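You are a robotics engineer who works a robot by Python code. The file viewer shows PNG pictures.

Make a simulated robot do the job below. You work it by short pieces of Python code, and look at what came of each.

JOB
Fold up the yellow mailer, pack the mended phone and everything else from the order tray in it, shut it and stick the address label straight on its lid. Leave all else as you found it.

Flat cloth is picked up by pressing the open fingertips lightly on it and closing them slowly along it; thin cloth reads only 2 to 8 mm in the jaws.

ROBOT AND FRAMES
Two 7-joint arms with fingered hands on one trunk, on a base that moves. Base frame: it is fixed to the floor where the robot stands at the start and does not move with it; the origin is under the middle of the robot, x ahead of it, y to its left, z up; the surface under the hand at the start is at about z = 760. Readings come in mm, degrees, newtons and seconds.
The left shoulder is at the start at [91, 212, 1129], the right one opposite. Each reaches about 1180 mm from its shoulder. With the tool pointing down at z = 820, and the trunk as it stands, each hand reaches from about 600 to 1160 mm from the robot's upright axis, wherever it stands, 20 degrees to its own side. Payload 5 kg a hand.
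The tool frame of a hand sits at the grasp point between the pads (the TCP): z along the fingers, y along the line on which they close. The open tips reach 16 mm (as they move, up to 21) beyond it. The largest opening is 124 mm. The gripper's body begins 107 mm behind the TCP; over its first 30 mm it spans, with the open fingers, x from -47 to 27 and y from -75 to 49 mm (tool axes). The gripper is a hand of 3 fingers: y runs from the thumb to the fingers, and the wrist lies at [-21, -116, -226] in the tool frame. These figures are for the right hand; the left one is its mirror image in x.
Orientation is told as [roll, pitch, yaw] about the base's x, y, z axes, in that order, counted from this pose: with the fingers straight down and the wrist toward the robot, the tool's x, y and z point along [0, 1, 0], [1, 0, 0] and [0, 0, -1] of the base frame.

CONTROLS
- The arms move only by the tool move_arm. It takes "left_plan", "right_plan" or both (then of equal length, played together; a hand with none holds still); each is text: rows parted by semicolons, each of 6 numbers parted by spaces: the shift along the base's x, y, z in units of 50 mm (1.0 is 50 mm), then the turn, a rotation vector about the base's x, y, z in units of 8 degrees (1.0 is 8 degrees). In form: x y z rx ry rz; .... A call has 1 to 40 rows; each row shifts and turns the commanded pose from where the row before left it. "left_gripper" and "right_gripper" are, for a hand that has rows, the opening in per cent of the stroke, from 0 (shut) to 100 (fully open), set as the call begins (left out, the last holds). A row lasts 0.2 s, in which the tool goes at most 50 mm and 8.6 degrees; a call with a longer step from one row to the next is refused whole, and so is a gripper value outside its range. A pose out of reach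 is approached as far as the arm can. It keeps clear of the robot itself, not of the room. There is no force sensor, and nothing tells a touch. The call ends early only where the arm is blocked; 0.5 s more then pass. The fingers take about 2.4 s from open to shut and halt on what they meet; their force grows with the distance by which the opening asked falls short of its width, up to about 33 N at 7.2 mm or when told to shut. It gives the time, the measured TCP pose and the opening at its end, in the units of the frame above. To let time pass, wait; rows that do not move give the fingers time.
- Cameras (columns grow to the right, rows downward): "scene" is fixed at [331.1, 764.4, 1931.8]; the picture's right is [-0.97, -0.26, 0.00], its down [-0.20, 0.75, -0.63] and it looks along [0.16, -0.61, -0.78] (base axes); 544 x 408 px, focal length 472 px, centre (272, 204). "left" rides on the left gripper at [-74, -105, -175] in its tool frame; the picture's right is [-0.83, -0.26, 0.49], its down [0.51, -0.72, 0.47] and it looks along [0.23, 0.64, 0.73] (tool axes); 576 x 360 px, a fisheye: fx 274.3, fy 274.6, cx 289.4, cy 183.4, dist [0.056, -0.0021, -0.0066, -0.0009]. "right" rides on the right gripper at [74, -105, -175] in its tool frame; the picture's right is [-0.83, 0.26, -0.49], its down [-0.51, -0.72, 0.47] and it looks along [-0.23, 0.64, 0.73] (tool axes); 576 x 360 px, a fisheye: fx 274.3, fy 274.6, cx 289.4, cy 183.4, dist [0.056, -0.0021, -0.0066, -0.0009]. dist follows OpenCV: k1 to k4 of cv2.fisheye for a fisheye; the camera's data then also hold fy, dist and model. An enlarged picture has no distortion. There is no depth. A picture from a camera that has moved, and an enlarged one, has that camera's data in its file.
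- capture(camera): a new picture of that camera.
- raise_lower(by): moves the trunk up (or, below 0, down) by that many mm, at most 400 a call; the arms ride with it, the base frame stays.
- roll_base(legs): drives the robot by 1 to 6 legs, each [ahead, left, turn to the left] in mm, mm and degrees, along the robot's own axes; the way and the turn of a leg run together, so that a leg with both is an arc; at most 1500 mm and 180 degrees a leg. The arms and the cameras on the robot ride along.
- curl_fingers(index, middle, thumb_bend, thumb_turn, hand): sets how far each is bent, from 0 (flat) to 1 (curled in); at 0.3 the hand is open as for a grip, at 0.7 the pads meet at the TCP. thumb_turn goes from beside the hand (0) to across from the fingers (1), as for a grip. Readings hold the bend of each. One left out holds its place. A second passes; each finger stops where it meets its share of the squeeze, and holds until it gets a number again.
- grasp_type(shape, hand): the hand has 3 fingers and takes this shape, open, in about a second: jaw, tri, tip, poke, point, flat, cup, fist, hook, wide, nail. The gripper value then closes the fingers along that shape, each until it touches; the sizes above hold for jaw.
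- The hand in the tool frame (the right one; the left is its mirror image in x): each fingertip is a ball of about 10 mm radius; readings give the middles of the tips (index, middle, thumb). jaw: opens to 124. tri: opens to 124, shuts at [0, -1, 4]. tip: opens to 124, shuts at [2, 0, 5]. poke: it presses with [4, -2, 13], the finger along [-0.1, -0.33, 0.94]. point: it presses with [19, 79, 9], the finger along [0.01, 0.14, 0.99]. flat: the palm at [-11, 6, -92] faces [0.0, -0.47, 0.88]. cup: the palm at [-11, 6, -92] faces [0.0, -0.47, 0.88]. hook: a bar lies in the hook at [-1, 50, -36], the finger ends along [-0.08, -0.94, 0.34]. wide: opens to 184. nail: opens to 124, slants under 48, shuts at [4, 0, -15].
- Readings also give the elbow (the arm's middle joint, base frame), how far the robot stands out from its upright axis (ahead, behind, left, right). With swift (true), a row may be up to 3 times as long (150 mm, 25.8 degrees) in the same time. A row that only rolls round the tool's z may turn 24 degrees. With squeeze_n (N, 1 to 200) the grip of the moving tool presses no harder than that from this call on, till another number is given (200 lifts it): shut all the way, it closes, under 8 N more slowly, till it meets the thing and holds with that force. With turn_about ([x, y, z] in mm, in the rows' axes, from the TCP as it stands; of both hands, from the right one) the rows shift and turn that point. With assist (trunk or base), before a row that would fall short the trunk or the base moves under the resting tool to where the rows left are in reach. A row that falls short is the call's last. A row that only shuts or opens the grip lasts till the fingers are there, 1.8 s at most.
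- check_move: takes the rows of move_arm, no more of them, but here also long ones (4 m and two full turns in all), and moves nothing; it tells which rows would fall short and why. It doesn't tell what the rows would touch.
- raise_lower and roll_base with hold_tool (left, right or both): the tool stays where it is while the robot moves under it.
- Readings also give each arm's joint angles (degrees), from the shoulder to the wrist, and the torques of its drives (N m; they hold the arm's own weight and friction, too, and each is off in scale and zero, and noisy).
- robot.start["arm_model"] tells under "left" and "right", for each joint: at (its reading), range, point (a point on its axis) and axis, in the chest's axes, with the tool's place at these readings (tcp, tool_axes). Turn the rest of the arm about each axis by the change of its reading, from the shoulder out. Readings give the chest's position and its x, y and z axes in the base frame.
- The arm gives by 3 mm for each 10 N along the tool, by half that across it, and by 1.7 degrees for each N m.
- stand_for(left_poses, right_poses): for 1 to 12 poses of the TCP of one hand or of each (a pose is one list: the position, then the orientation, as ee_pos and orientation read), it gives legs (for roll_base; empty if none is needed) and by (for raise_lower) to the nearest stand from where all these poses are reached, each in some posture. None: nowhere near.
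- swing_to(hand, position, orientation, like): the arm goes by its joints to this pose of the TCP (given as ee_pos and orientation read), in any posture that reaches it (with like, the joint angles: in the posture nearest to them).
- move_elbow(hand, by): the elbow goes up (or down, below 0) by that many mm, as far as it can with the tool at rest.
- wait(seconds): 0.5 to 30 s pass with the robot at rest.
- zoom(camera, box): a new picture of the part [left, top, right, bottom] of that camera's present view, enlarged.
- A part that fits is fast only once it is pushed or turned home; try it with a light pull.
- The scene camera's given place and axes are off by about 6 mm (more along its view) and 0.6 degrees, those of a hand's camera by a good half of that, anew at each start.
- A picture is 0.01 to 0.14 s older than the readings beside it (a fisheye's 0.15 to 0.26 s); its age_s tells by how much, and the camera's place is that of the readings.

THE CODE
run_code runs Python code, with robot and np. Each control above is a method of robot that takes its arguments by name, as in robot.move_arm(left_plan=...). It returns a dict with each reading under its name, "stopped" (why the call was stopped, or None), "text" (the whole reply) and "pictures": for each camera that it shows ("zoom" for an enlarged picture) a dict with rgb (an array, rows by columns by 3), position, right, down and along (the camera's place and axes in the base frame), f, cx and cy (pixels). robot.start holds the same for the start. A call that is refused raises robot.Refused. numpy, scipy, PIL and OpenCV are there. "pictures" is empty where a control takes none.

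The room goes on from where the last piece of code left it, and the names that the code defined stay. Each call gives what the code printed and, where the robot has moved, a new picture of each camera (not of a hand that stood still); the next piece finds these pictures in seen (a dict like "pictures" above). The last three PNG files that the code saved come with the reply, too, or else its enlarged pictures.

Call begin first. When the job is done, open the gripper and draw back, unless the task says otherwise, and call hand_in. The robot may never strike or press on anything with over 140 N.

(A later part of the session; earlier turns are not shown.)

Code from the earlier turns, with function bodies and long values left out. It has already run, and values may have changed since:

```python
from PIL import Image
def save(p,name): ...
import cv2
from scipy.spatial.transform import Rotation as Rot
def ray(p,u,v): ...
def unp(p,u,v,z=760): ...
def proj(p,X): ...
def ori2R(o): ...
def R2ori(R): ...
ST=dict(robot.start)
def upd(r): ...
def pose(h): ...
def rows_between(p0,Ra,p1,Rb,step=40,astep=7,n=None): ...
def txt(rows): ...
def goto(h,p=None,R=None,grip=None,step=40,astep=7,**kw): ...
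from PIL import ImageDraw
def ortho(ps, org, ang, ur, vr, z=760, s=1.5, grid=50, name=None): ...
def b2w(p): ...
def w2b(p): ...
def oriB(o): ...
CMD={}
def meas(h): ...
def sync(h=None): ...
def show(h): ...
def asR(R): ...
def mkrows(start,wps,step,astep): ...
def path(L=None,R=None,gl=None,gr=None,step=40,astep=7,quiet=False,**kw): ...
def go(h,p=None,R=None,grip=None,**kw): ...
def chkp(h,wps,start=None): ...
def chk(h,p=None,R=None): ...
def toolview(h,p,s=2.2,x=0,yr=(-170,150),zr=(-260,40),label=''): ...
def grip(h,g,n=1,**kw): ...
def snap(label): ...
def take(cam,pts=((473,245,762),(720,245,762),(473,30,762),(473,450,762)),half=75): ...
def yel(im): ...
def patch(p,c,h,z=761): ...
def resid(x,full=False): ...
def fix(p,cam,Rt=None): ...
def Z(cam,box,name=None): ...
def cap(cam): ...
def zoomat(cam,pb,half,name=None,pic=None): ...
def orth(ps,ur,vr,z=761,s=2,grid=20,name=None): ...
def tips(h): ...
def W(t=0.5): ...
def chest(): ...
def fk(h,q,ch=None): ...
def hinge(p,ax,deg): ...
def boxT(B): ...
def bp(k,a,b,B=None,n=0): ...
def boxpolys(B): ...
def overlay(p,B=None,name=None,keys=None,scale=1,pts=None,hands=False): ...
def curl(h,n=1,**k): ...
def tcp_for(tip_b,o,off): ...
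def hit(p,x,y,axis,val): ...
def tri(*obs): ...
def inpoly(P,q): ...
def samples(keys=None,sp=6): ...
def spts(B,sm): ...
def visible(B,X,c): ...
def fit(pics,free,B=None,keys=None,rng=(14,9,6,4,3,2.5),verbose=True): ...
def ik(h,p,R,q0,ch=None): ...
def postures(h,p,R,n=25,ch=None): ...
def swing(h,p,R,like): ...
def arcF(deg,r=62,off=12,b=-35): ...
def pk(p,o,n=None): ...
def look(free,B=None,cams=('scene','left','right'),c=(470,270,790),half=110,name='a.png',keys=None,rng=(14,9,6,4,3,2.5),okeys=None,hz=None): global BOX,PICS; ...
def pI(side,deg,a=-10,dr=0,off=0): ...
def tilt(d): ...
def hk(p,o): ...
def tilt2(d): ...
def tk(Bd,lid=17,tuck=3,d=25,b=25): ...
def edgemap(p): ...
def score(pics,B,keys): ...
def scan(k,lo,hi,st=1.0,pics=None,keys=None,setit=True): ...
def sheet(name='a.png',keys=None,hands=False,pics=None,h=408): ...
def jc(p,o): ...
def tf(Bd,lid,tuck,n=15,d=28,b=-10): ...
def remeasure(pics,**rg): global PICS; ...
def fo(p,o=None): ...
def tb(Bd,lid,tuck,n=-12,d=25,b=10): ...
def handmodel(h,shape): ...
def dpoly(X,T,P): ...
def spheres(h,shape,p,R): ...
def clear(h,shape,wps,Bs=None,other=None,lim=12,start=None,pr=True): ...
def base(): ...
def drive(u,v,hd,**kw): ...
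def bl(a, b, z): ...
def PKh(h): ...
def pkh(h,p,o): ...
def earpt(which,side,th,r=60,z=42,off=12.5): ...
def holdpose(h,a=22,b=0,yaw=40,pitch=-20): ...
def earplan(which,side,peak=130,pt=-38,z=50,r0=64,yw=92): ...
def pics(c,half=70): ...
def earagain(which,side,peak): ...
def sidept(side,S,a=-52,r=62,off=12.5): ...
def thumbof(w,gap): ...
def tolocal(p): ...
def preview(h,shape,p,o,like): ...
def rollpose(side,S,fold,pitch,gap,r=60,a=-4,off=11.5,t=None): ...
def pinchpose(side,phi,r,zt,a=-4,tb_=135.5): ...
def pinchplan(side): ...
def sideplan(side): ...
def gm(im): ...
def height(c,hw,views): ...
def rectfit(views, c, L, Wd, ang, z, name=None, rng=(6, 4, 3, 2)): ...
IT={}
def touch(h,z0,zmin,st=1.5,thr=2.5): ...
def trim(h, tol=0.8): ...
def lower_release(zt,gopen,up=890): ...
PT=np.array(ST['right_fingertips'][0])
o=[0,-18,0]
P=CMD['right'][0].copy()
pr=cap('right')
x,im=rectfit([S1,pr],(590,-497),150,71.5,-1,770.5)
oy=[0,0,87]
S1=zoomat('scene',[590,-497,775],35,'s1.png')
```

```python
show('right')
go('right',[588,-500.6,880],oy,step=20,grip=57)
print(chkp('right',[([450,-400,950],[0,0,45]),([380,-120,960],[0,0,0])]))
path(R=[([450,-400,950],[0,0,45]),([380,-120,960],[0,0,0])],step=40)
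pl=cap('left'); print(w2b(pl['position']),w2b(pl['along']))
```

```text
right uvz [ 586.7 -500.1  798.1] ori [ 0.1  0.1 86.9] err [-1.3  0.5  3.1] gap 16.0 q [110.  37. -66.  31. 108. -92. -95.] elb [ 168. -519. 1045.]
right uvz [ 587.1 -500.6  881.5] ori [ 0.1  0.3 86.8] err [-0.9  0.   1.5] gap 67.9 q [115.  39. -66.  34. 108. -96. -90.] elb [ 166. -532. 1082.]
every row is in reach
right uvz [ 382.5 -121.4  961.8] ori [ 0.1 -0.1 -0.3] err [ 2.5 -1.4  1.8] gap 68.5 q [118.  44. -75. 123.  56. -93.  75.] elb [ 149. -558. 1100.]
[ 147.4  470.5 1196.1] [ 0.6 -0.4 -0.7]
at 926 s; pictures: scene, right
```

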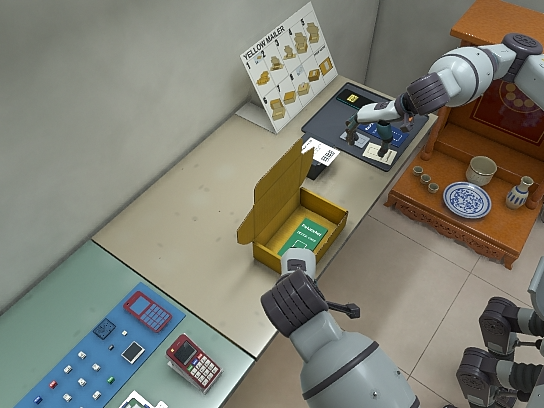

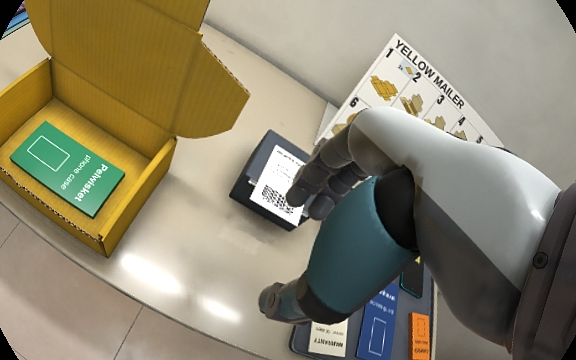

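```python
pt=np.array([320,110,1040.]); cp=w2b(pl['position']); xx=(cp-pt)/np.linalg.norm(cp-pt)
zz=np.array([0,0,-1.]); zz-=xx*(zz@xx); zz/=np.linalg.norm(zz); Rv=np.stack([xx,np.cross(zz,xx),zz],1)
print(R2ori(Rv), chk('right',pt,Rv)); 
go('right',pt,Rv,step=40); W()
def sideview(half=60,yr=(-100,100),zr=(-70,30),s=4):
    P,R=meas('right'); p=zoomat('left',P+R@np.array([0,0,-15]),half)
    Y,Zz=np.meshgrid(np.arange(yr[0],yr[1],1/s),np.arange(zr[0],zr[1],1/s))
    X=P+Y[...,None]*R[:,1]+Zz[...,None]*R[:,2]+4*R[:,0]
    q=np.array(proj(p,np.array([b2w(x) for x in X[::10,::10].reshape(-1,3)]))).reshape(X[::10,::10].shape[:2]+(-1,))[...,:2]
    from scipy.interpolate import RegularGridInterpolator as RG
    f=RG((Zz[::10,0],Y[0,::10]),q,bounds_error=False,fill_value=None); Q=f(np.stack([Zz,Y],-1)).astype(np.float32)
    im=Image.fromarray(cv2.remap(p['rgb'],Q[...,0],Q[...,1],cv2.INTER_CUBIC)); d=ImageDraw.Draw(im)
    for t in ST['right_fingertips']:
        a,b=(t[1]-yr[0])*s,(t[2]-zr[0])*s; d.ellipse([a-10*s,b-10*s,a+10*s,b+10*s],outline=(255,0,0))
    d.text((4,4),str(np.array(ST['right_fingertips']).round(1).tolist())+' gap %.1f'%ST['right_finger_gap'],fill=(255,0,0))
    return np.array(im)
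ims=[sideview()]
upd(robot.grasp_type(shape='nail',hand='right'))
for g in (52,46,42,38,30):
    grip('right',g,4); W(); ims.append(sideview()); print(g,ST['right_fingertips'],ST['right_finger_gap'])
Image.fromarray(np.vstack([np.hstack(ims[i:i+2]) for i in (0,2,4)])).save('o.png')
```

```text
[21.3  0.  25.6] every row is in reach
right uvz [ 321.2  111.4 1042.9] ori [21.3 -0.1 25.4] err [1.2 1.4 2.9] gap 68.5 q [117.  27. -66. 117.  68. -77.  69.] elb [ 219. -442. 1086.]
52 [[0.2, 41.9, -1.4], [-12.6, -3.7, -56.3], [-0.5, -43.0, -2.4]] 64.0
46 [[0.7, 37.6, -7.4], [-13.1, -4.2, -56.6], [2.1, -39.2, -9.7]] 56.9
42 [[2.2, 35.9, -10.9], [-13.0, -5.9, -57.1], [2.3, -37.9, -12.9]] 51.7
38 [[3.8, 32.9, -15.1], [-13.4, -3.7, -56.7], [2.8, -33.5, -15.3]] 48.0
30 [[3.8, 28.6, -15.3], [-13.4, -3.7, -56.7], [2.7, -29.3, -17.2]] 37.0
at 940 s; pictures: scene, right, o.png
```

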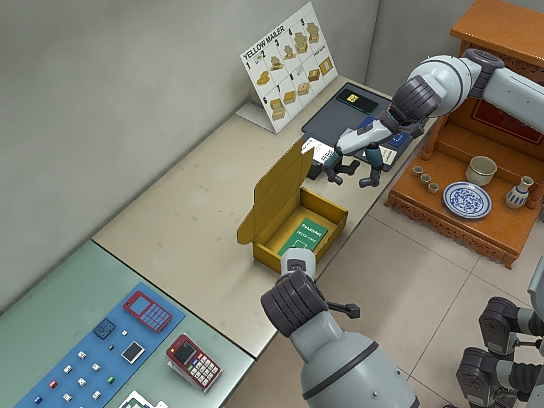

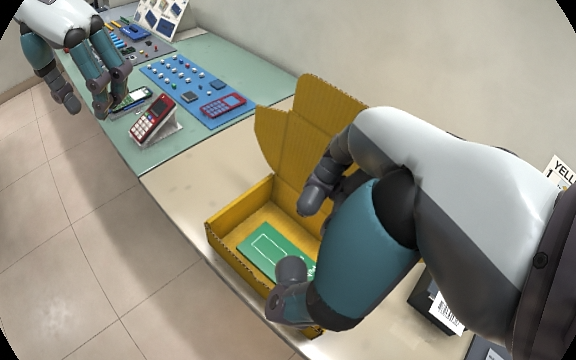

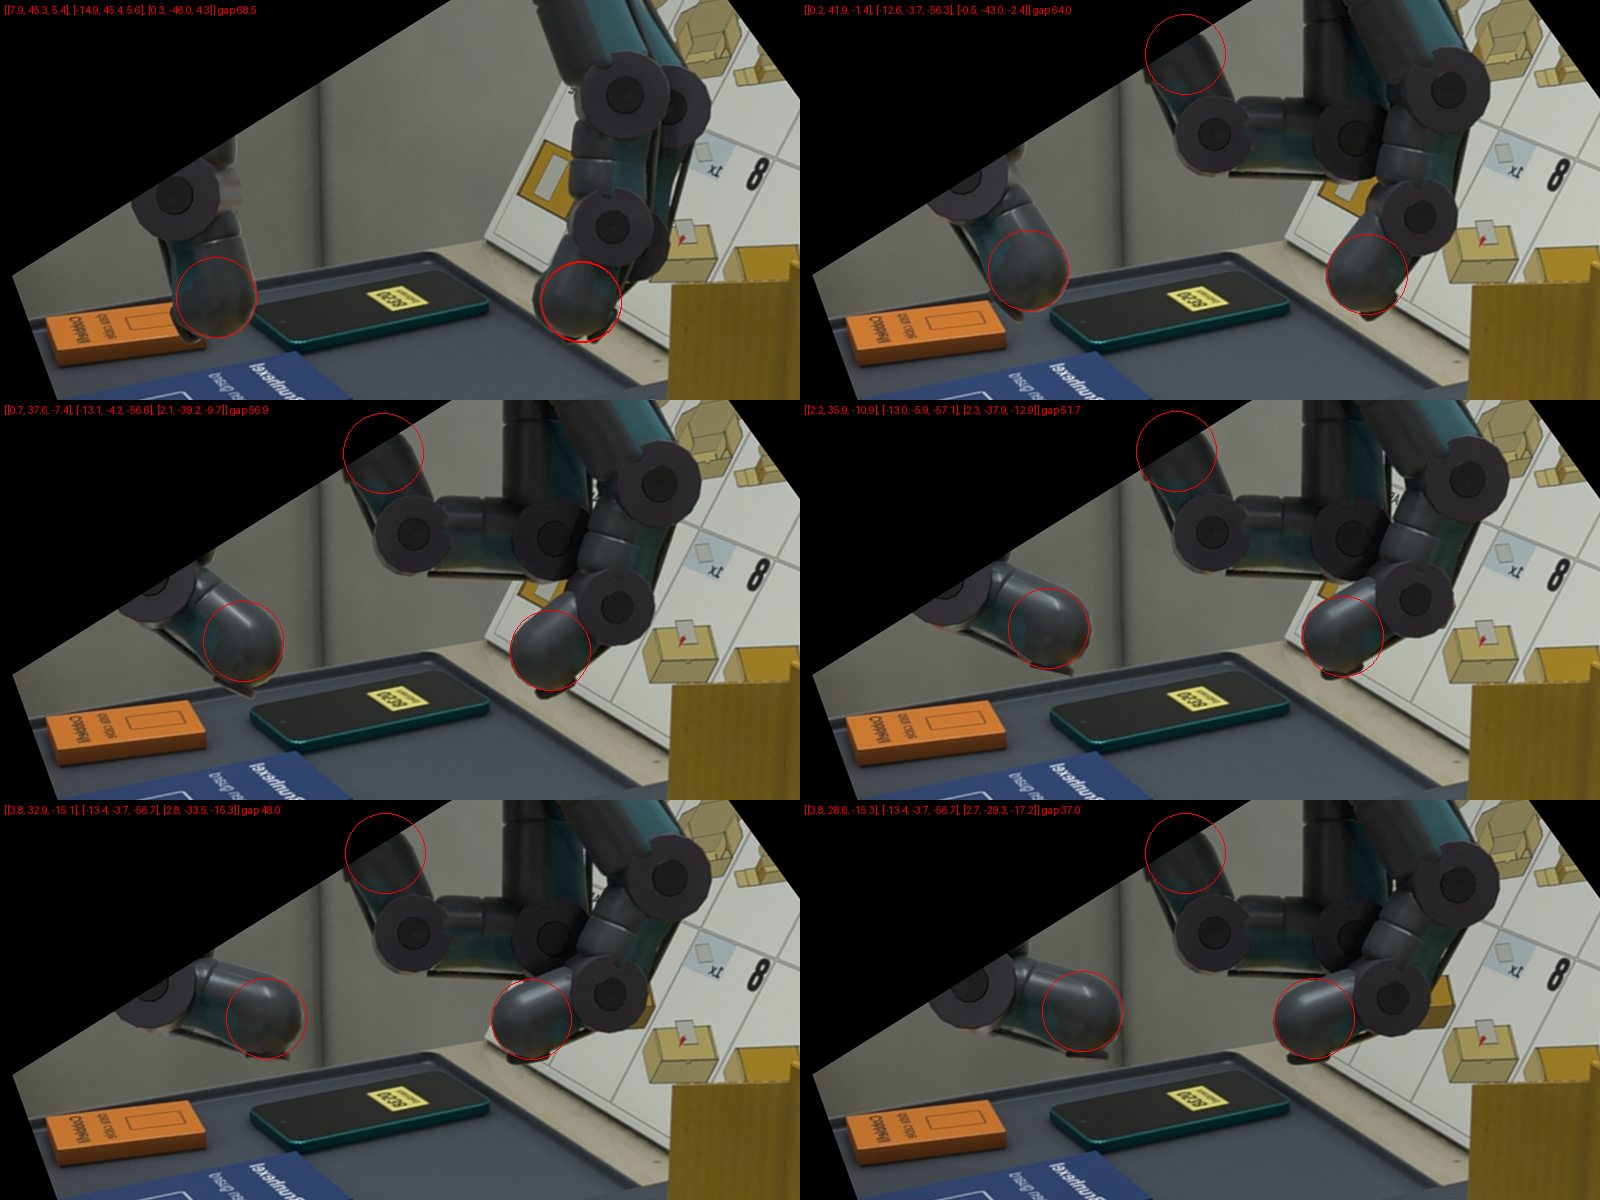

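```python
ims=[]
sv=lambda:sideview(half=85,yr=(-130,130),zr=(-60,30),s=3)
for sh,gs in (('wide',(92,80,40)),('jaw',(82,)),('tip',(80,57)),('tri',(57,))):
    upd(robot.grasp_type(shape=sh,hand='right'))
    for g in gs:
        grip('right',g,4); W(); ims.append(sv()); print(sh,g,ST['right_fingertips'],ST['right_finger_gap'])
upd(robot.grasp_type(shape='jaw',hand='right'))
curl('right',2,index=0.48,middle=0.48,thumb_bend=0.48,thumb_turn=1); ims.append(sv()); print(ST['right_fingertips'])
Image.fromarray(np.vstack([np.hstack(ims[i:i+2]) for i in (0,2,4,6)])).save('o.png')
```

```text
wide 92 [[7.7, 93.9, -11.5], [-15.6, 94.2, -10.8], [0.6, -96.0, -12.4]] 169.5
wide 80 [[8.2, 82.8, -2.8], [-15.9, 84.2, -1.9], [0.0, -83.9, -3.6]] 145.8
wide 40 [[7.9, 46.0, 4.7], [-15.1, 46.2, 5.0], [0.1, -47.4, 4.4]] 73.7
jaw 82 [[8.9, 60.0, 5.5], [-14.7, 60.5, 5.3], [0.0, -61.7, 4.4]] 102.3
tip 80 [[0.8, 59.8, 4.6], [-12.2, -3.7, -56.1], [0.3, -61.2, 3.4]] 95.8
tip 57 [[0.1, 43.6, 5.1], [-12.7, -4.2, -56.3], [1.6, -46.1, 2.8]] 68.8
tri 57 [[12.6, 44.0, 5.0], [-12.4, 45.1, 5.0], [0.8, -46.4, 4.0]] 70.3
[[9.4, 58.9, 6.0], [-15.9, 44.4, 5.0], [0.1, -45.1, 4.7]]
at 964 s; pictures: scene, right, o.png
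```

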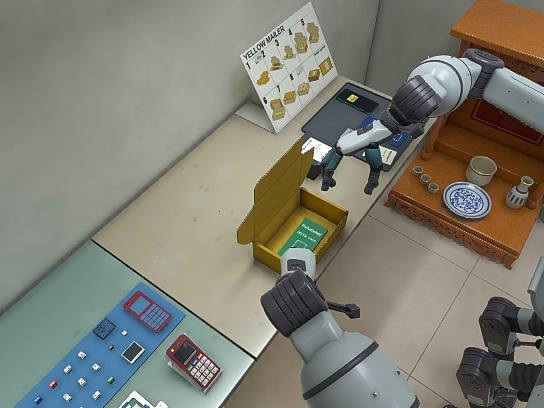

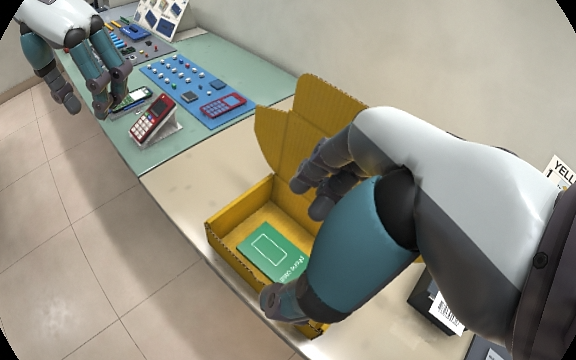

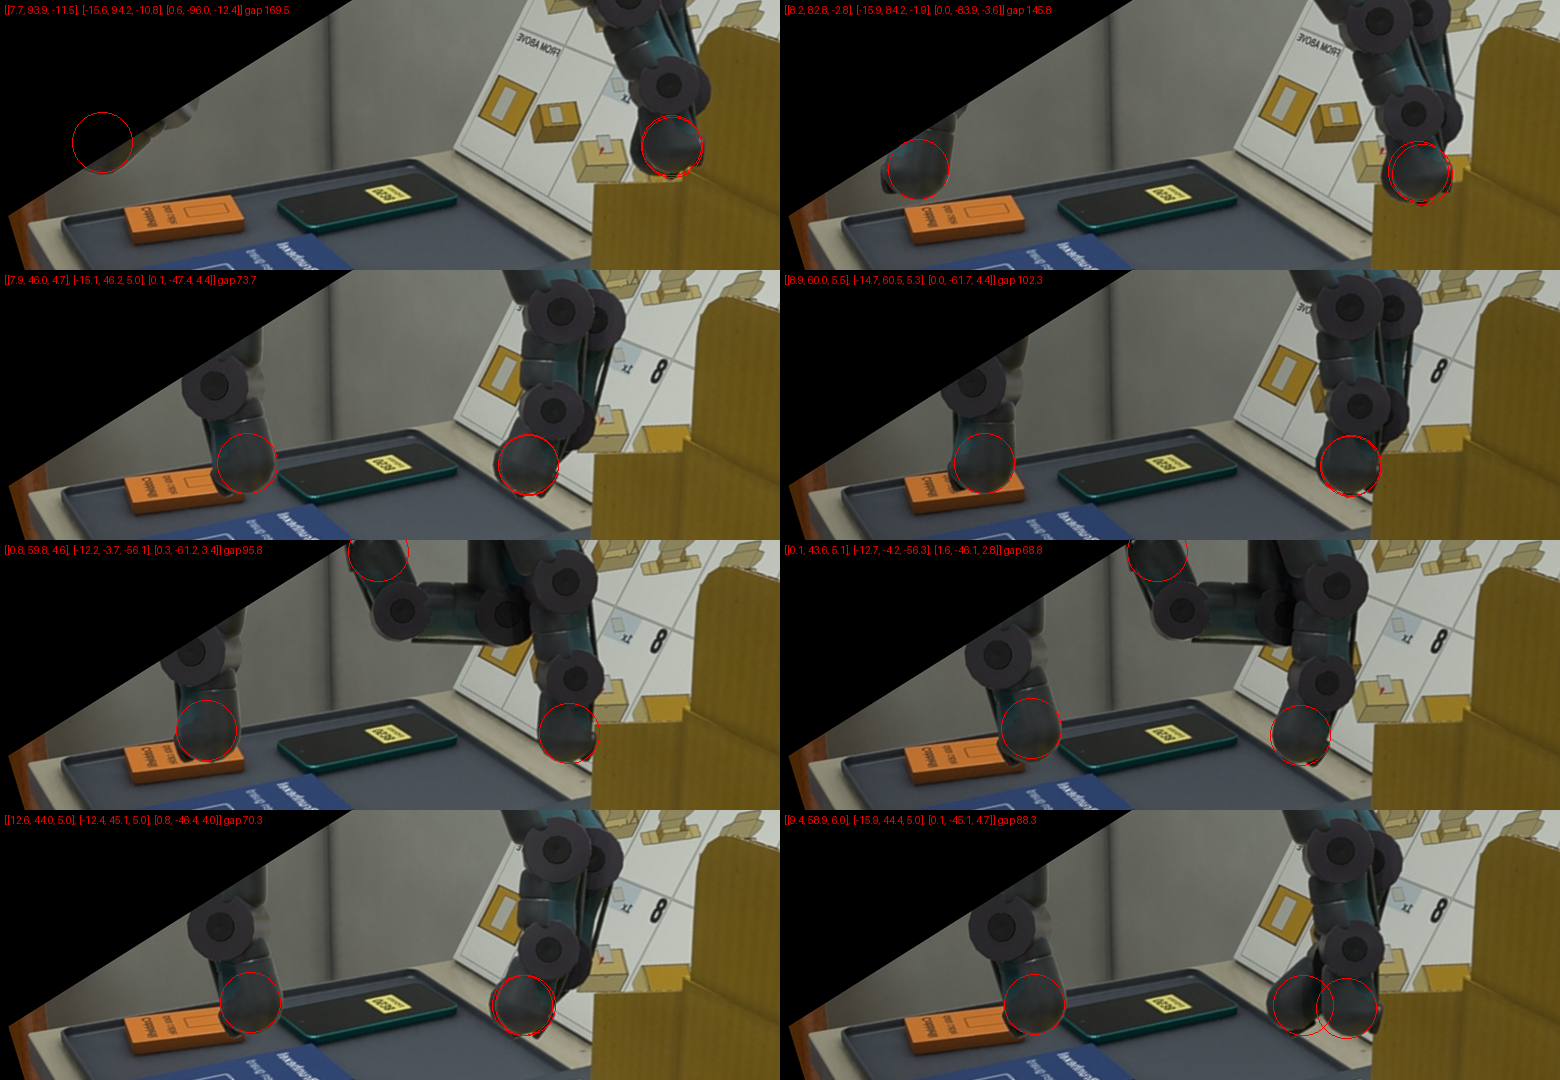

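```python
upd(robot.grasp_type(shape='point',hand='right')); print(ST['right_fingertips'])
o=[0,-18,0]
S1=zoomat('scene',[590,-497,765],45); x,im=rectfit([S1],(590,-500),150,71.5,-3,770.5); print(x)
c=x[:2]+50*np.array([np.cos(np.radians(x[4])),np.sin(np.radians(x[4]))])
wps=[([380,-200,980],[0,-10,0]),(tcp_for([c[0],c[1],860],o,PT),o)]
print(chkp('right',wps)); path(R=wps,step=40)
def padtouch(h,c,o,z0,press=3.0,zmin=765,off=None):
    off=PT if off is None else off
    go(h,tcp_for([c[0],c[1],z0],o,off),o,step=15,quiet=True); trim(h)
    e0=meas(h)[0][2]-CMD[h][0][2]; z=z0
    while z>zmin:
        z-=1.5; go(h,tcp_for([c[0],c[1],z],o,off),o,quiet=True); W(); e=meas(h)[0][2]-CMD[h][0][2]
        if e-e0>press: break
    print('padtouch cmd',z,'e0',round(e0,1),'e',round(e,1),'tips',tips(h)[0]); return z
zc=padtouch('right',c,o,788,press=2.0,zmin=774)
```

```text
[[19.6, 80.4, -0.8], [-13.0, -9.2, -66.0], [24.1, 38.8, -30.9]]
[ 590.5 -503.9  149.4   71.2   -3.4]
every row is in reach
right uvz [ 571.6 -524.8  833.1] ori [ -0.3 -17.7   0.2] err [ 4.1  0.8 -3. ] gap 0.0 q [103.  68. -77.  93.  49. -37.  42.] elb [ -23. -688. 1062.]
padtouch cmd 782.0 e0 -1.4 e 1.0 tips [ 640.6 -506.7  783.3]
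at 977 s; pictures: scene, right, 1249_zoom.png
```

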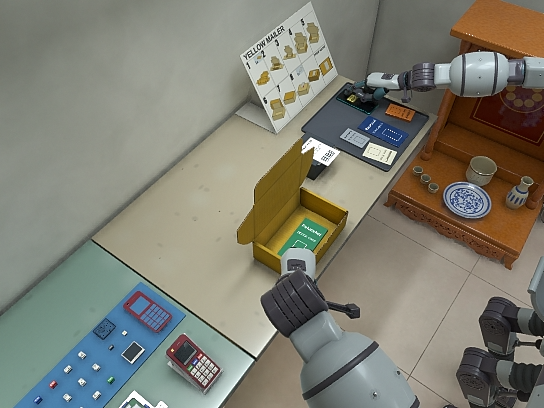

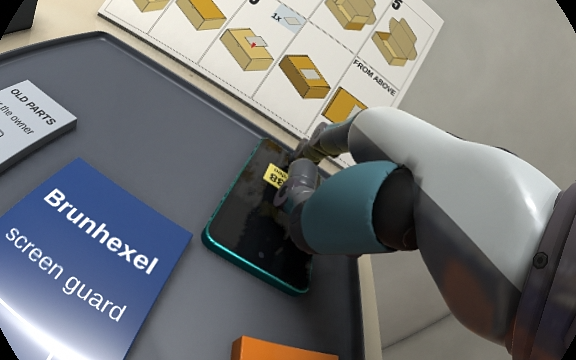

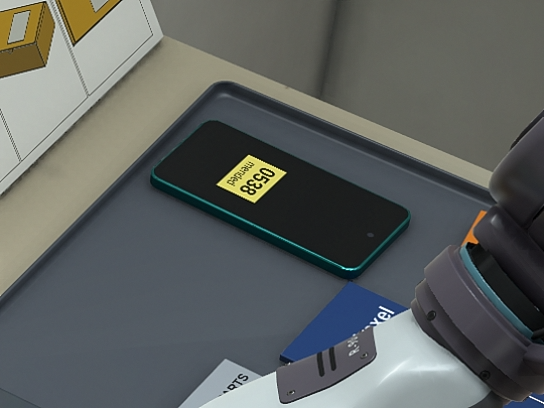

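```python
zc=781.0
pts=[(c[0],c[1],0),(634,-495,4),(624,-468,14),(616,-435,26),(611,-400,36)]
wps=[(tcp_for([a,b,zc],[0,-18,y],PT),[0,-18,y]) for a,b,y in pts]
print(chkp('right',wps))
path(R=wps[:3],step=4); W(); print(tips('right')[0])
S1=zoomat('scene',[590,-470,765],55,'s1.png')
```

```text
every row is in reach
right uvz [ 555.8 -507.4  758. ] ori [ -0.2 -18.1  13.9] err [-2.  -3.4  0.9] gap 119.0 q [103.  68. -85.  88.  66. -21.  19.] elb [ -23. -686. 1054.]
[ 622.2 -470.9  781.4]
at 979 s; pictures: scene, right, s1.png
```

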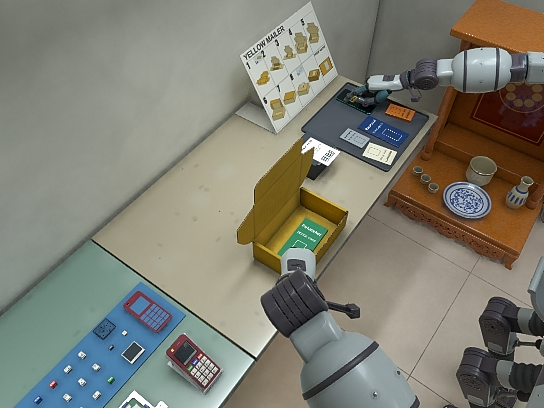

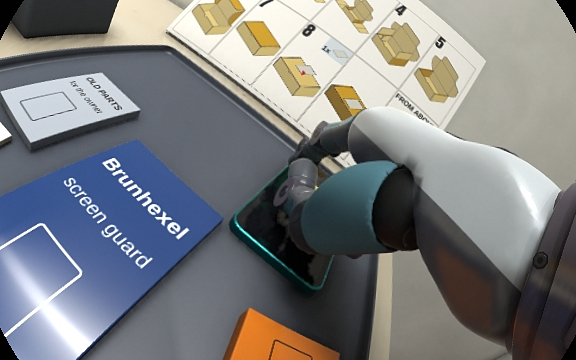

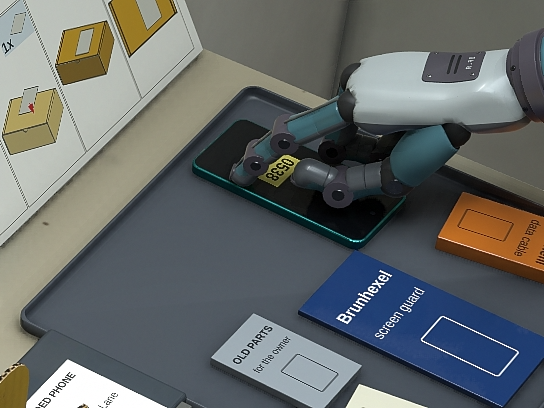

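```python
P,Rr=CMD['right']
go('right',P+[0,0,25],Rr,step=8,quiet=True); W(); show('right'); print(tips('right')[0])
go('right',P+[-20,-40,90],Rr,step=25,quiet=True); W()
S1=zoomat('scene',[590,-497,765],45,'s1.png'); pr=cap('right'); x,im=rectfit([S1],(590,-502),150,71.5,0,770.5,rng=(10,8,5,3,2)); print(x); Image.fromarray(im).save('o.png')
```

```text
right uvz [ 555.6 -505.1  781.9] ori [ -0.2 -18.   13.9] err [-2.2 -1.1 -0.2] gap 119.0 q [104.  69. -84.  90.  68. -23.  18.] elb [ -25. -689. 1062.]
[ 622.1 -468.7  805.6]
[ 589.8 -502.4  149.5   71.1   -2.9]
at 983 s; pictures: scene, right, s1.png, o.png
```

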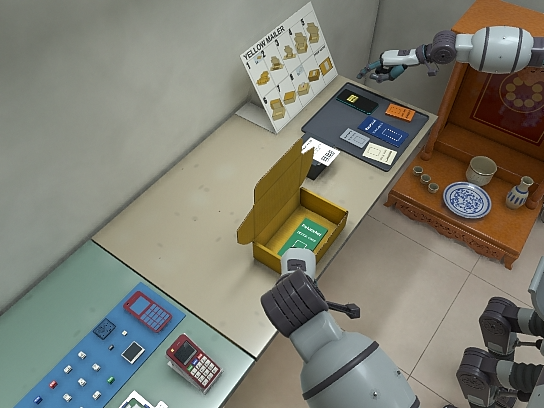

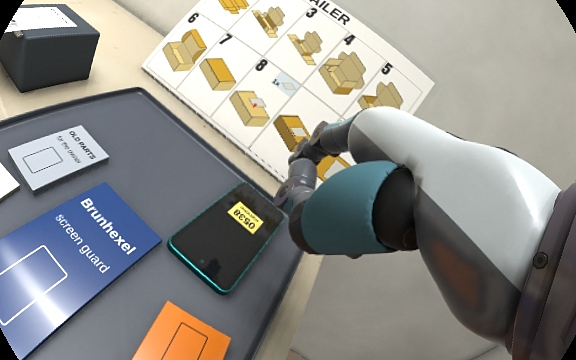

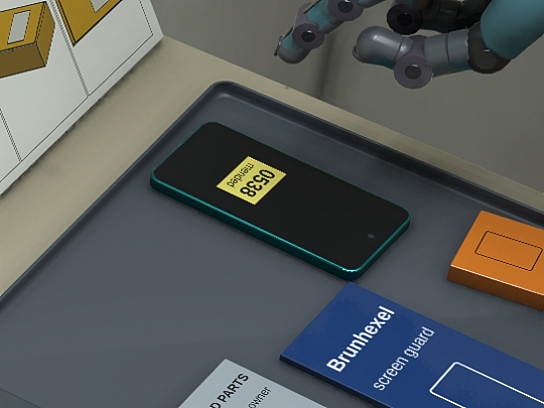

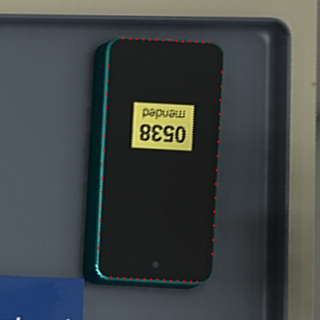

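```python
o=[0,-18,0]; c=np.array([639.,-505.])
go('right',tcp_for([c[0],c[1],800],o,PT),o,step=20,quiet=True); trim('right')
go('right',tcp_for([c[0],c[1],776.5],o,PT),o,step=4); W(); print(tips('right')[0])
zc=776.5
pts=[(634,-493,4),(624,-466,14),(616,-433,26),(611,-398,36)]
wps=[(tcp_for([a,b,zc],[0,-18,y],PT),[0,-18,y]) for a,b,y in pts]
path(R=wps[:2],step=4); W(); print(tips('right')[0])
S1=zoomat('scene',[590,-470,765],55,'s1.png')
```

```text
right uvz [ 564.5 -525.   754.6] ori [ -0.3 -18.3   0.4] err [-1.6 -1.1  2. ] gap 119.0 q [ 99.  68. -81.  90.  39. -30.  51.] elb [ -25. -685. 1042.]
[ 639.1 -505.6  779.2]
right uvz [ 556.5 -504.3  754.1] ori [ -0.1 -18.8  13.9] err [-1.4 -2.3  1.5] gap 119.3 q [106.  68. -91.  88.  64. -18.  23.] elb [ -23. -687. 1066.]
[ 622.4 -468.5  779.2]
at 990 s; pictures: scene, right, s1.png
```

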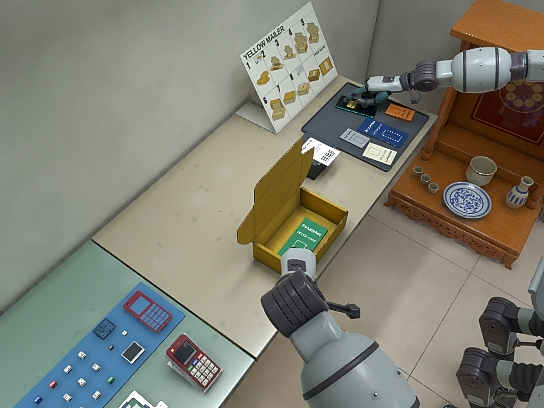

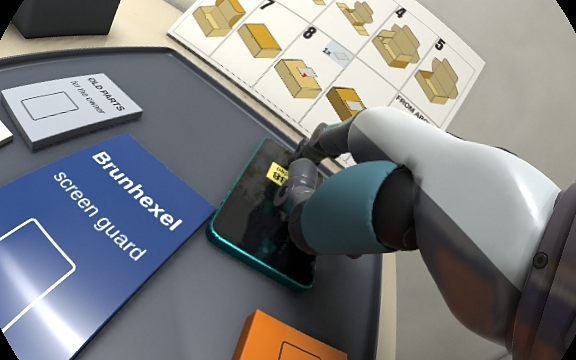

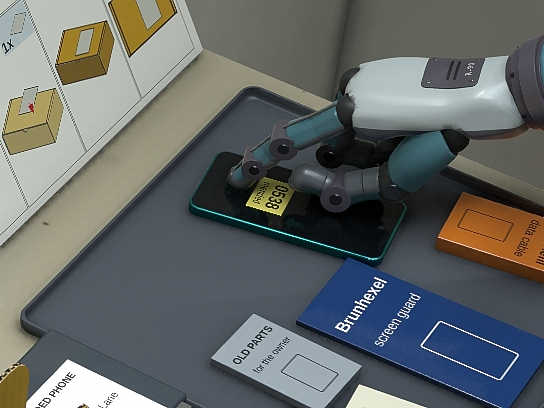

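```python
pts=[(623,-460,27),(617,-430,43),(612,-400,56)]
wps=[(tcp_for([a,b,zc],[0,-18,y],PT),[0,-18,y]) for a,b,y in pts]
print(chkp('right',wps))
path(R=wps,step=4,astep=2); W(); print(tips('right')[0])
P,Rr=CMD['right']
go('right',P+[0,0,25],Rr,step=8,quiet=True)
go('right',P+[-10,-20,120],Rr,step=25); W()
S1=zoomat('scene',[570,-440,765],55,'s1.png'); im=orth([S1],(320,700),(-600,-230),z=770.5,s=2,grid=20,name='o.png')
```

```text
every row is in reach
right uvz [ 585.7 -471.5  754.1] ori [  0.1 -18.5  55.6] err [-1.2 -0.5  1.5] gap 0.0 q [ 99.  54. -71.  58. 133. -54. -75.] elb [  67. -620. 1011.]
[ 611.4 -399.2  779.5]
right uvz [ 575.  -491.8  873.3] ori [ -0.1 -17.9  56. ] err [-2.  -0.8  0.7] gap 0.0 q [107.  58. -72.  63. 129. -60. -66.] elb [  48. -643. 1058.]
at 999 s; pictures: scene, right, s1.png, o.png
```

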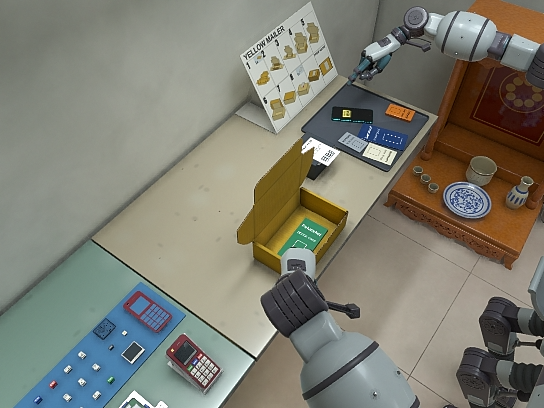

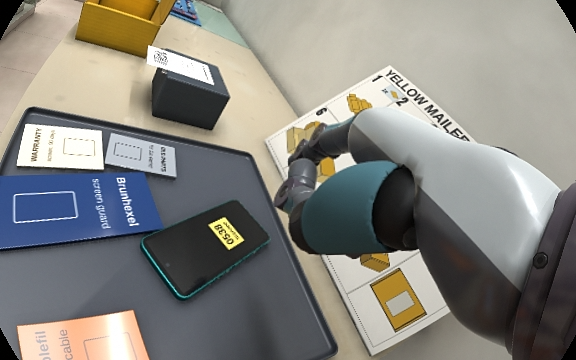

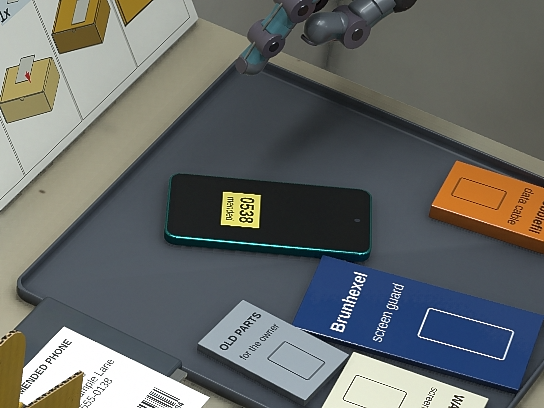

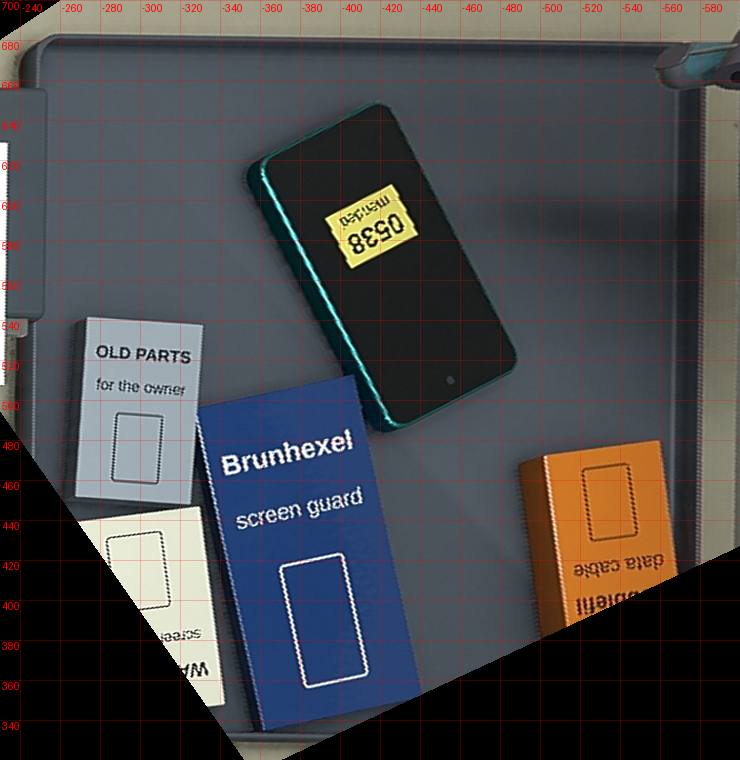

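```python
pr=cap('right')
x,im=rectfit([S1,pr],(567,-424),150,71.5,28,770.5,rng=(10,8,5,3,2)); print(x); Image.fromarray(im).save('o.png')
IT['phone'].update(c=x[:2],ang=x[4])
upd(robot.grasp_type(shape='wide',hand='right'))
oy=[0,0,x[4]]; pc=x[:2]
print(chkp('right',[([pc[0],pc[1],870],oy),([pc[0],pc[1],769],oy)]))
go('right',[pc[0],pc[1],870],oy,grip=87,step=25,quiet=True)
go('right',[pc[0],pc[1],790],oy,step=15,quiet=True); trim('right'); show('right'); print(tips('right'),ST['right_fingertips'])
S1=zoomat('scene',[pc[0],pc[1],775],45,'s1.png')
```

```text
[ 567.9 -425.2  149.8   71.3   27.3]
every row is in reach
right uvz [ 569.4 -425.2  789.8] ori [ 0.   0.  27.4] err [ 1.5 -0.  -0.2] gap 159.9 q [117.  57. -93.  81.  91. -44.  -5.] elb [  64. -638. 1090.]
[[ 644.7 -376.8  797.7]
 [ 656.5 -397.8  796.8]
 [ 488.3 -467.4  798.7]] [[8.3, 89.1, -7.9], [-15.8, 89.9, -7.0], [-0.1, -91.5, -8.9]]
at 1005 s; pictures: scene, right, o.png, s1.png
```

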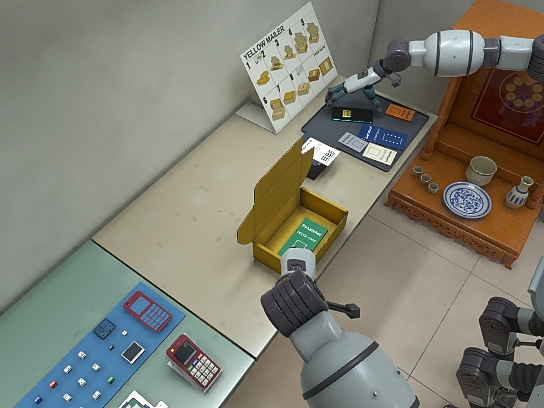

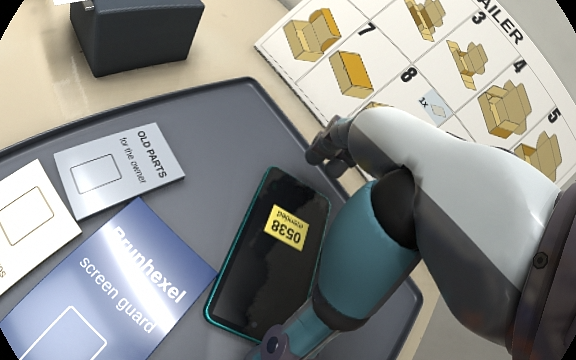

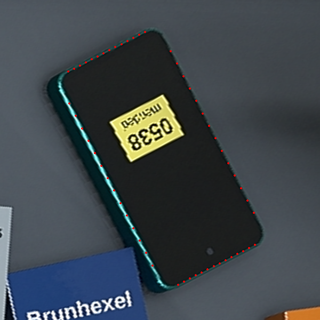

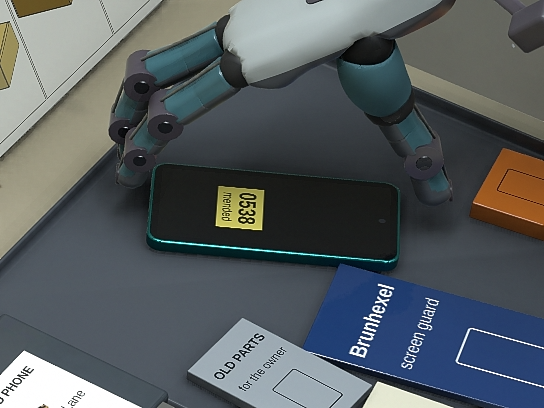

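```python
oy=[0,-0.4,x[4]]; oy=Rot.from_euler('z',x[4],degrees=True).as_matrix()@asR([0,-0.4,0])
go('right',[pc[0],pc[1],776],oy,step=5,quiet=True); trim('right')
go('right',[pc[0],pc[1],767.5],oy,step=2); W(); print(tips('right'))
grip('right',0,3,squeeze_n=12); W(1); show('right'); print(tips('right'))
p0=cap('right')
go('right',[pc[0],pc[1],778],oy,step=2); W(1); print(tips('right'),ST['right_finger_gap'])
p1=cap('right')
Image.fromarray(np.hstack([p0['rgb'],p1['rgb']])).save('o.png')
S1=zoomat('scene',[pc[0],pc[1],775],40,'s1.png')
```

```text
right uvz [ 568.3 -424.1  767.7] ori [ 0.1 -0.1 27.4] err [0.4 1.1 0.2] gap 159.9 q [115.  57. -92.  80.  90. -42.  -5.] elb [  62. -638. 1081.]
[[ 643.6 -375.8  775.8]
 [ 655.4 -396.9  774.8]
 [ 487.1 -466.4  776.4]]
right uvz [ 568.8 -424.3  771.1] ori [ 0.  -0.8 27.5] err [0.9 0.8 3.6] gap 149.0 q [115.  58. -92.  81.  90. -41.  -5.] elb [  59. -641. 1079.]
[[ 638.5 -379.3  776.2]
 [ 650.7 -399.5  773.8]
 [ 494.3 -464.1  774.3]]
right uvz [ 568.3 -425.3  781.4] ori [ 0.  -0.3 27.4] err [ 0.4 -0.1  3.4] gap 138.6 q [115.  58. -92.  81.  90. -43.  -5.] elb [  61. -642. 1083.]
[[ 632.  -382.6  781.5]
 [ 644.4 -402.7  779. ]
 [ 501.6 -458.1  780.9]] 134.5
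at 1016 s; pictures: scene, right, o.png, s1.png
```

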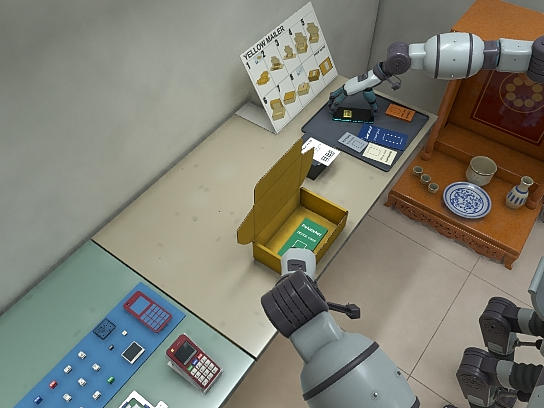

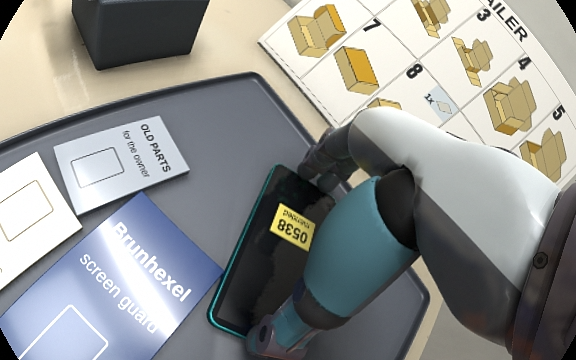

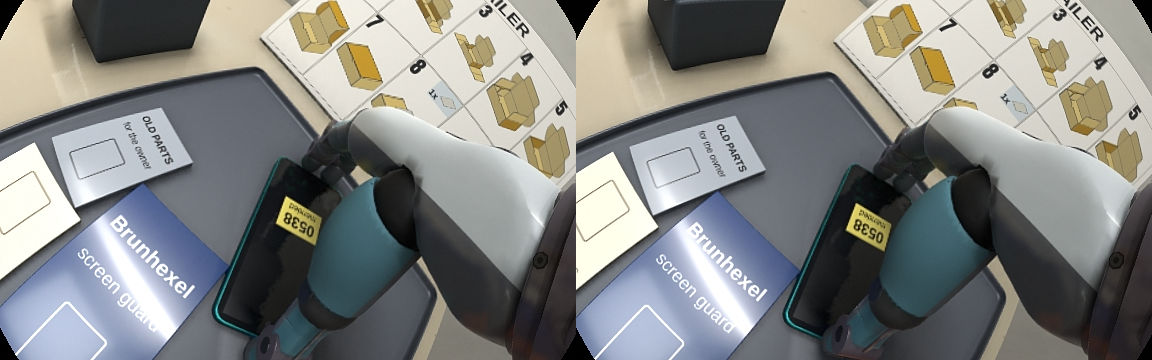

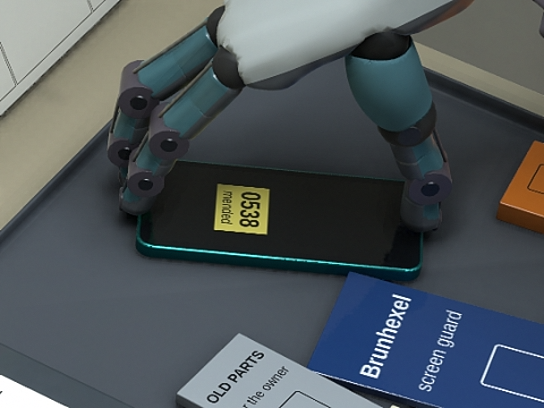

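```python
grip('right',87,3); W()
go('right',[pc[0],pc[1],800],oy,step=8,quiet=True); W()
S1=zoomat('scene',[pc[0],pc[1],775],40); pr=cap('right')
x,im=rectfit([S1],pc,150,71.5,27.3,770.5); print(x)
pc=x[:2]; oy=Rot.from_euler('z',x[4],degrees=True).as_matrix()@asR([-2,-0.3,0])
go('right',[pc[0],pc[1],778],oy,step=5,quiet=True); trim('right')
go('right',[pc[0],pc[1],770.5],oy,step=2); W(); print(tips('right'))
grip('right',0,3,squeeze_n=25)
for i in range(4):
    W(); print(meas('right')[0],ST['right_finger_gap'],tips('right')[:,2])
S1=zoomat('scene',[pc[0],pc[1],775],40,'s1.png')
```

```text
[ 566.3 -426.3  158.3   71.    26. ]
right uvz [ 566.7 -427.4  771.6] ori [-2.   0.3 26.2] err [ 0.4 -1.1  1.1] gap 160.0 q [116.  58. -94.  82.  86. -42.  -1.] elb [  65. -642. 1085.]
[[ 643.2 -379.3  778.5]
 [ 655.  -401.8  777.8]
 [ 485.3 -467.   781.8]]
[ 566.8 -426.2  776.7] 131.0 [774.7 774.7 779.9]
[ 567.  -426.2  776.3] 134.9 [774.2 774.1 779.6]
[ 566.9 -426.6  777.6] 131.0 [775.9 775.  781. ]
[ 566.9 -426.7  777.6] 131.0 [775.9 775.  781. ]
at 1028 s; pictures: scene, right, s1.png
```

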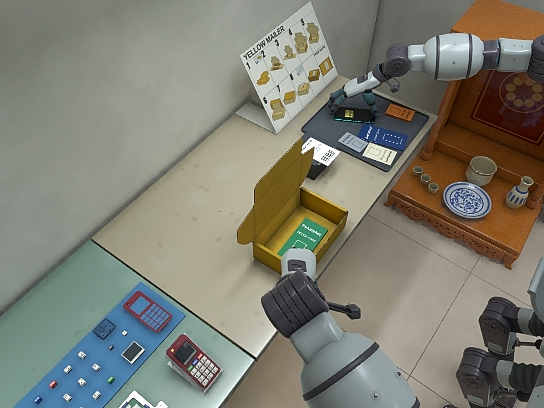

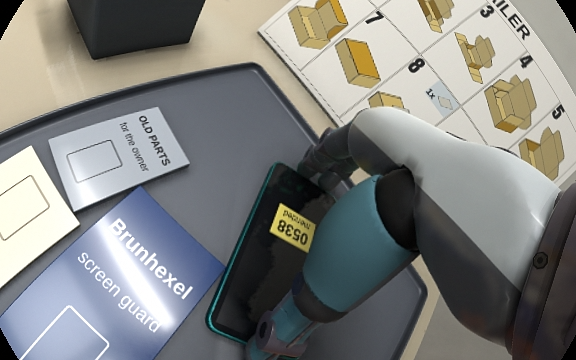

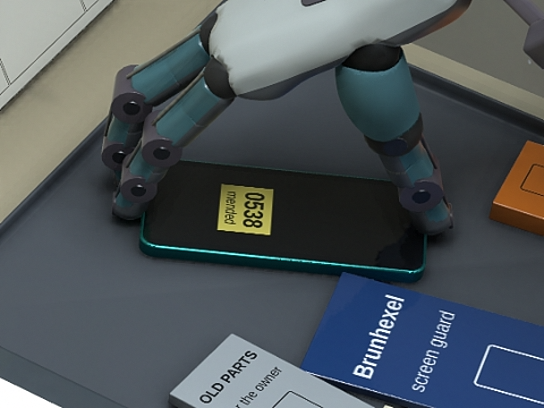

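```python
grip('right',86,3); W()
def avg_tips(h,n=3):
    T=[]
    for i in range(n): W(); T.append(tips(h))
    return np.mean(T,0)
def level(h,p,yaw,rp,n=2):
    rp=np.array(rp,float)
    for i in range(n+1):
        R=Rot.from_euler('z',yaw,degrees=True).as_matrix()@asR([rp[0],rp[1],0]); go(h,p,R,step=8,quiet=True); trim(h)
        T=avg_tips(h,2); L=np.linalg.norm(T[:2].mean(0)-T[2]); d=T[:2,2].mean()-T[2,2]; print('tips z',T[:,2],'rp',rp)
        if abs(d)<0.4 or i==n: break
        rp[1]+=np.degrees(d/L)
    return R
go('right',[pc[0],pc[1],790],oy,step=8,quiet=True); W()
pr=cap('right'); S1=zoomat('scene',[pc[0],pc[1],775],40,'s1.png')
im=orth([S1],(470,680),(-510,-340),z=770.5,s=4,grid=10); I=Image.fromarray(im); d=ImageDraw.Draw(I)
e1=np.array([np.cos(np.radians(27.3)),np.sin(np.radians(27.3))]); e2=np.array([-e1[1],e1[0]]); c0=IT['phone']['c']
d.polygon([((-340-q[1])*4,(680-q[0])*4) for q in [c0+a*75*e1+b*35.6*e2 for a,b in((1,1),(1,-1),(-1,-1),(-1,1))]],outline=(255,255,0)); I.save('o.png')
```

```text
at 1032 s; pictures: scene, right, s1.png, o.png
```

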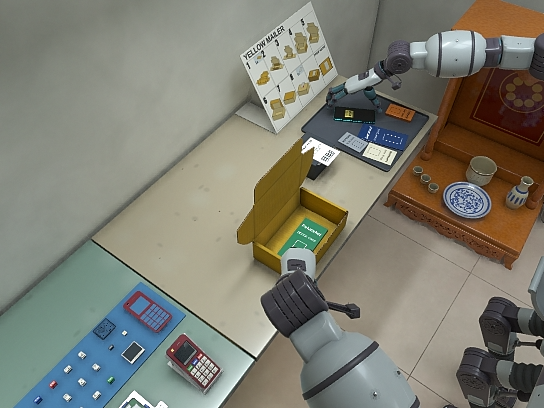

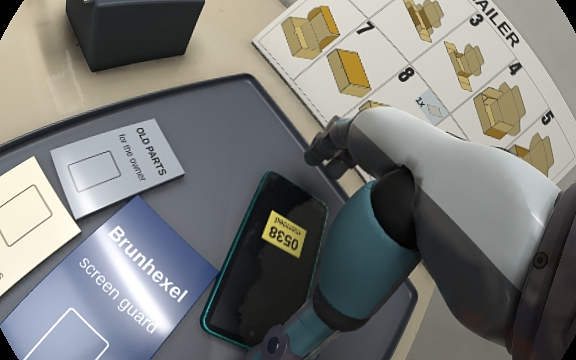

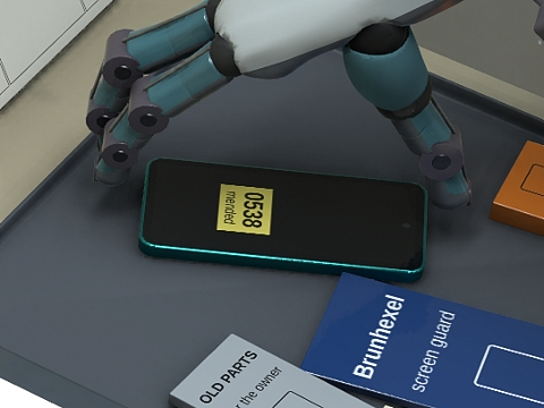

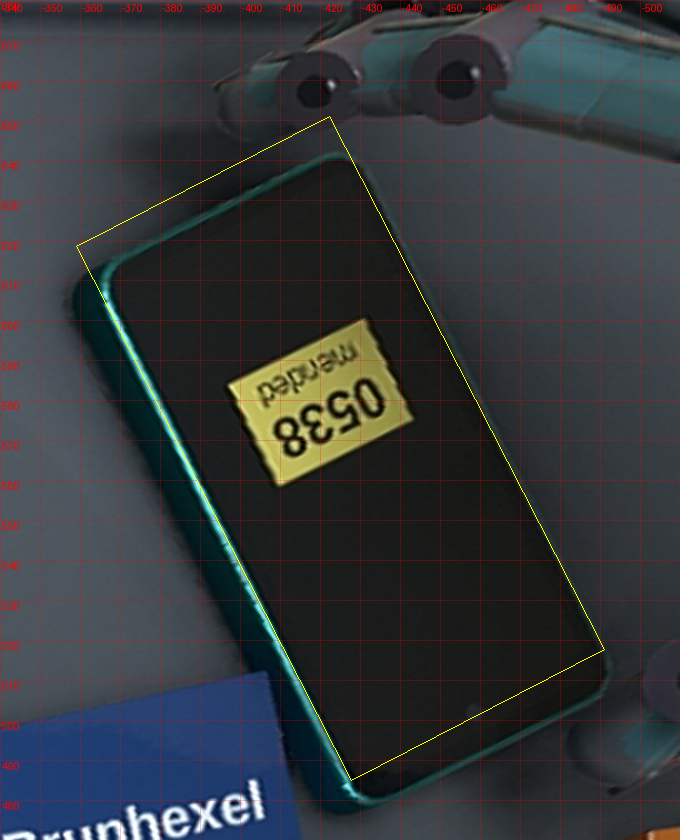

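```python
x,im=rectfit([S1],(561.2,-428.6),150,71.5,27,770.5,rng=(3,2,2)); print(x); pc=x[:2]
oy=level('right',[pc[0],pc[1],775],x[4],[-1.5,-1.0])
go('right',[pc[0],pc[1],769.5],oy,step=2,quiet=True); W()
grip('right',82,2); W(); print(meas('right')[0],ST['right_finger_gap'],avg_tips('right')[:,2])
```

```text
[ 560.4 -429.2  149.7   71.1   26.5]
tips z [782.7 782.7 781.2] rp [-1.5 -1. ]
tips z [783.1 783.2 783. ] rp [-1.5 -0.5]
[ 559.4 -428.5  771.9] 150.8 [775.4 775.7 774.9]
at 1043 s; pictures: scene, right
```

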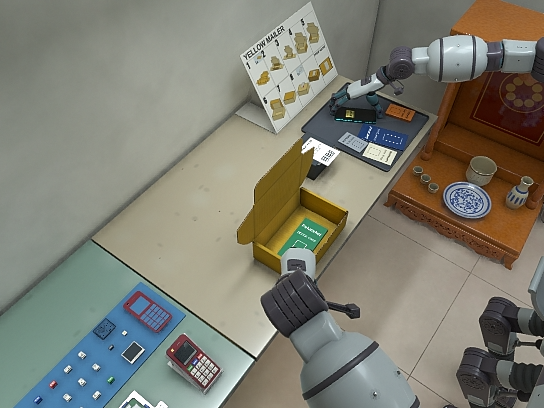

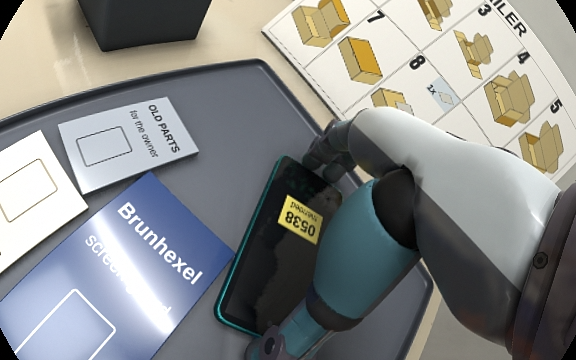

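```python
go('right',[pc[0],pc[1],770.3],oy,quiet=True)
grip('right',0,2,squeeze_n=20)
for i in range(4):
    W(); print(meas('right')[0],ST['right_finger_gap'],tips('right')[:,2], np.array(ST['right_fingertips'])[:,1])
S1=zoomat('scene',[pc[0],pc[1],775],40,'s1.png')
print([k for k in ST if k.startswith('right')])
```

```text
[ 557.6 -430.4  770.6] 149.0 [775.6 775.5 774.7] [ 84.7  83.9 -85.1]
[ 557.5 -430.4  770.6] 149.0 [775.6 775.5 774.7] [ 84.7  83.9 -85.1]
[ 557.5 -430.4  770.6] 149.0 [775.5 775.3 774.9] [ 84.7  83.9 -85.1]
[ 557.5 -430.4  770.7] 149.0 [775.6 775.4 775. ] [ 84.7  83.9 -85.1]
['right_ee_pos', 'right_orientation', 'right_finger_gap', 'right_shape', 'right_bend', 'right_fingertips', 'right_joint angles', 'right_joint torques', 'right_elbow', "right joints allow a turn about the tool's z of", 'right hand out of reach, approached as far as the arm can']
at 1046 s; pictures: scene, s1.png
```

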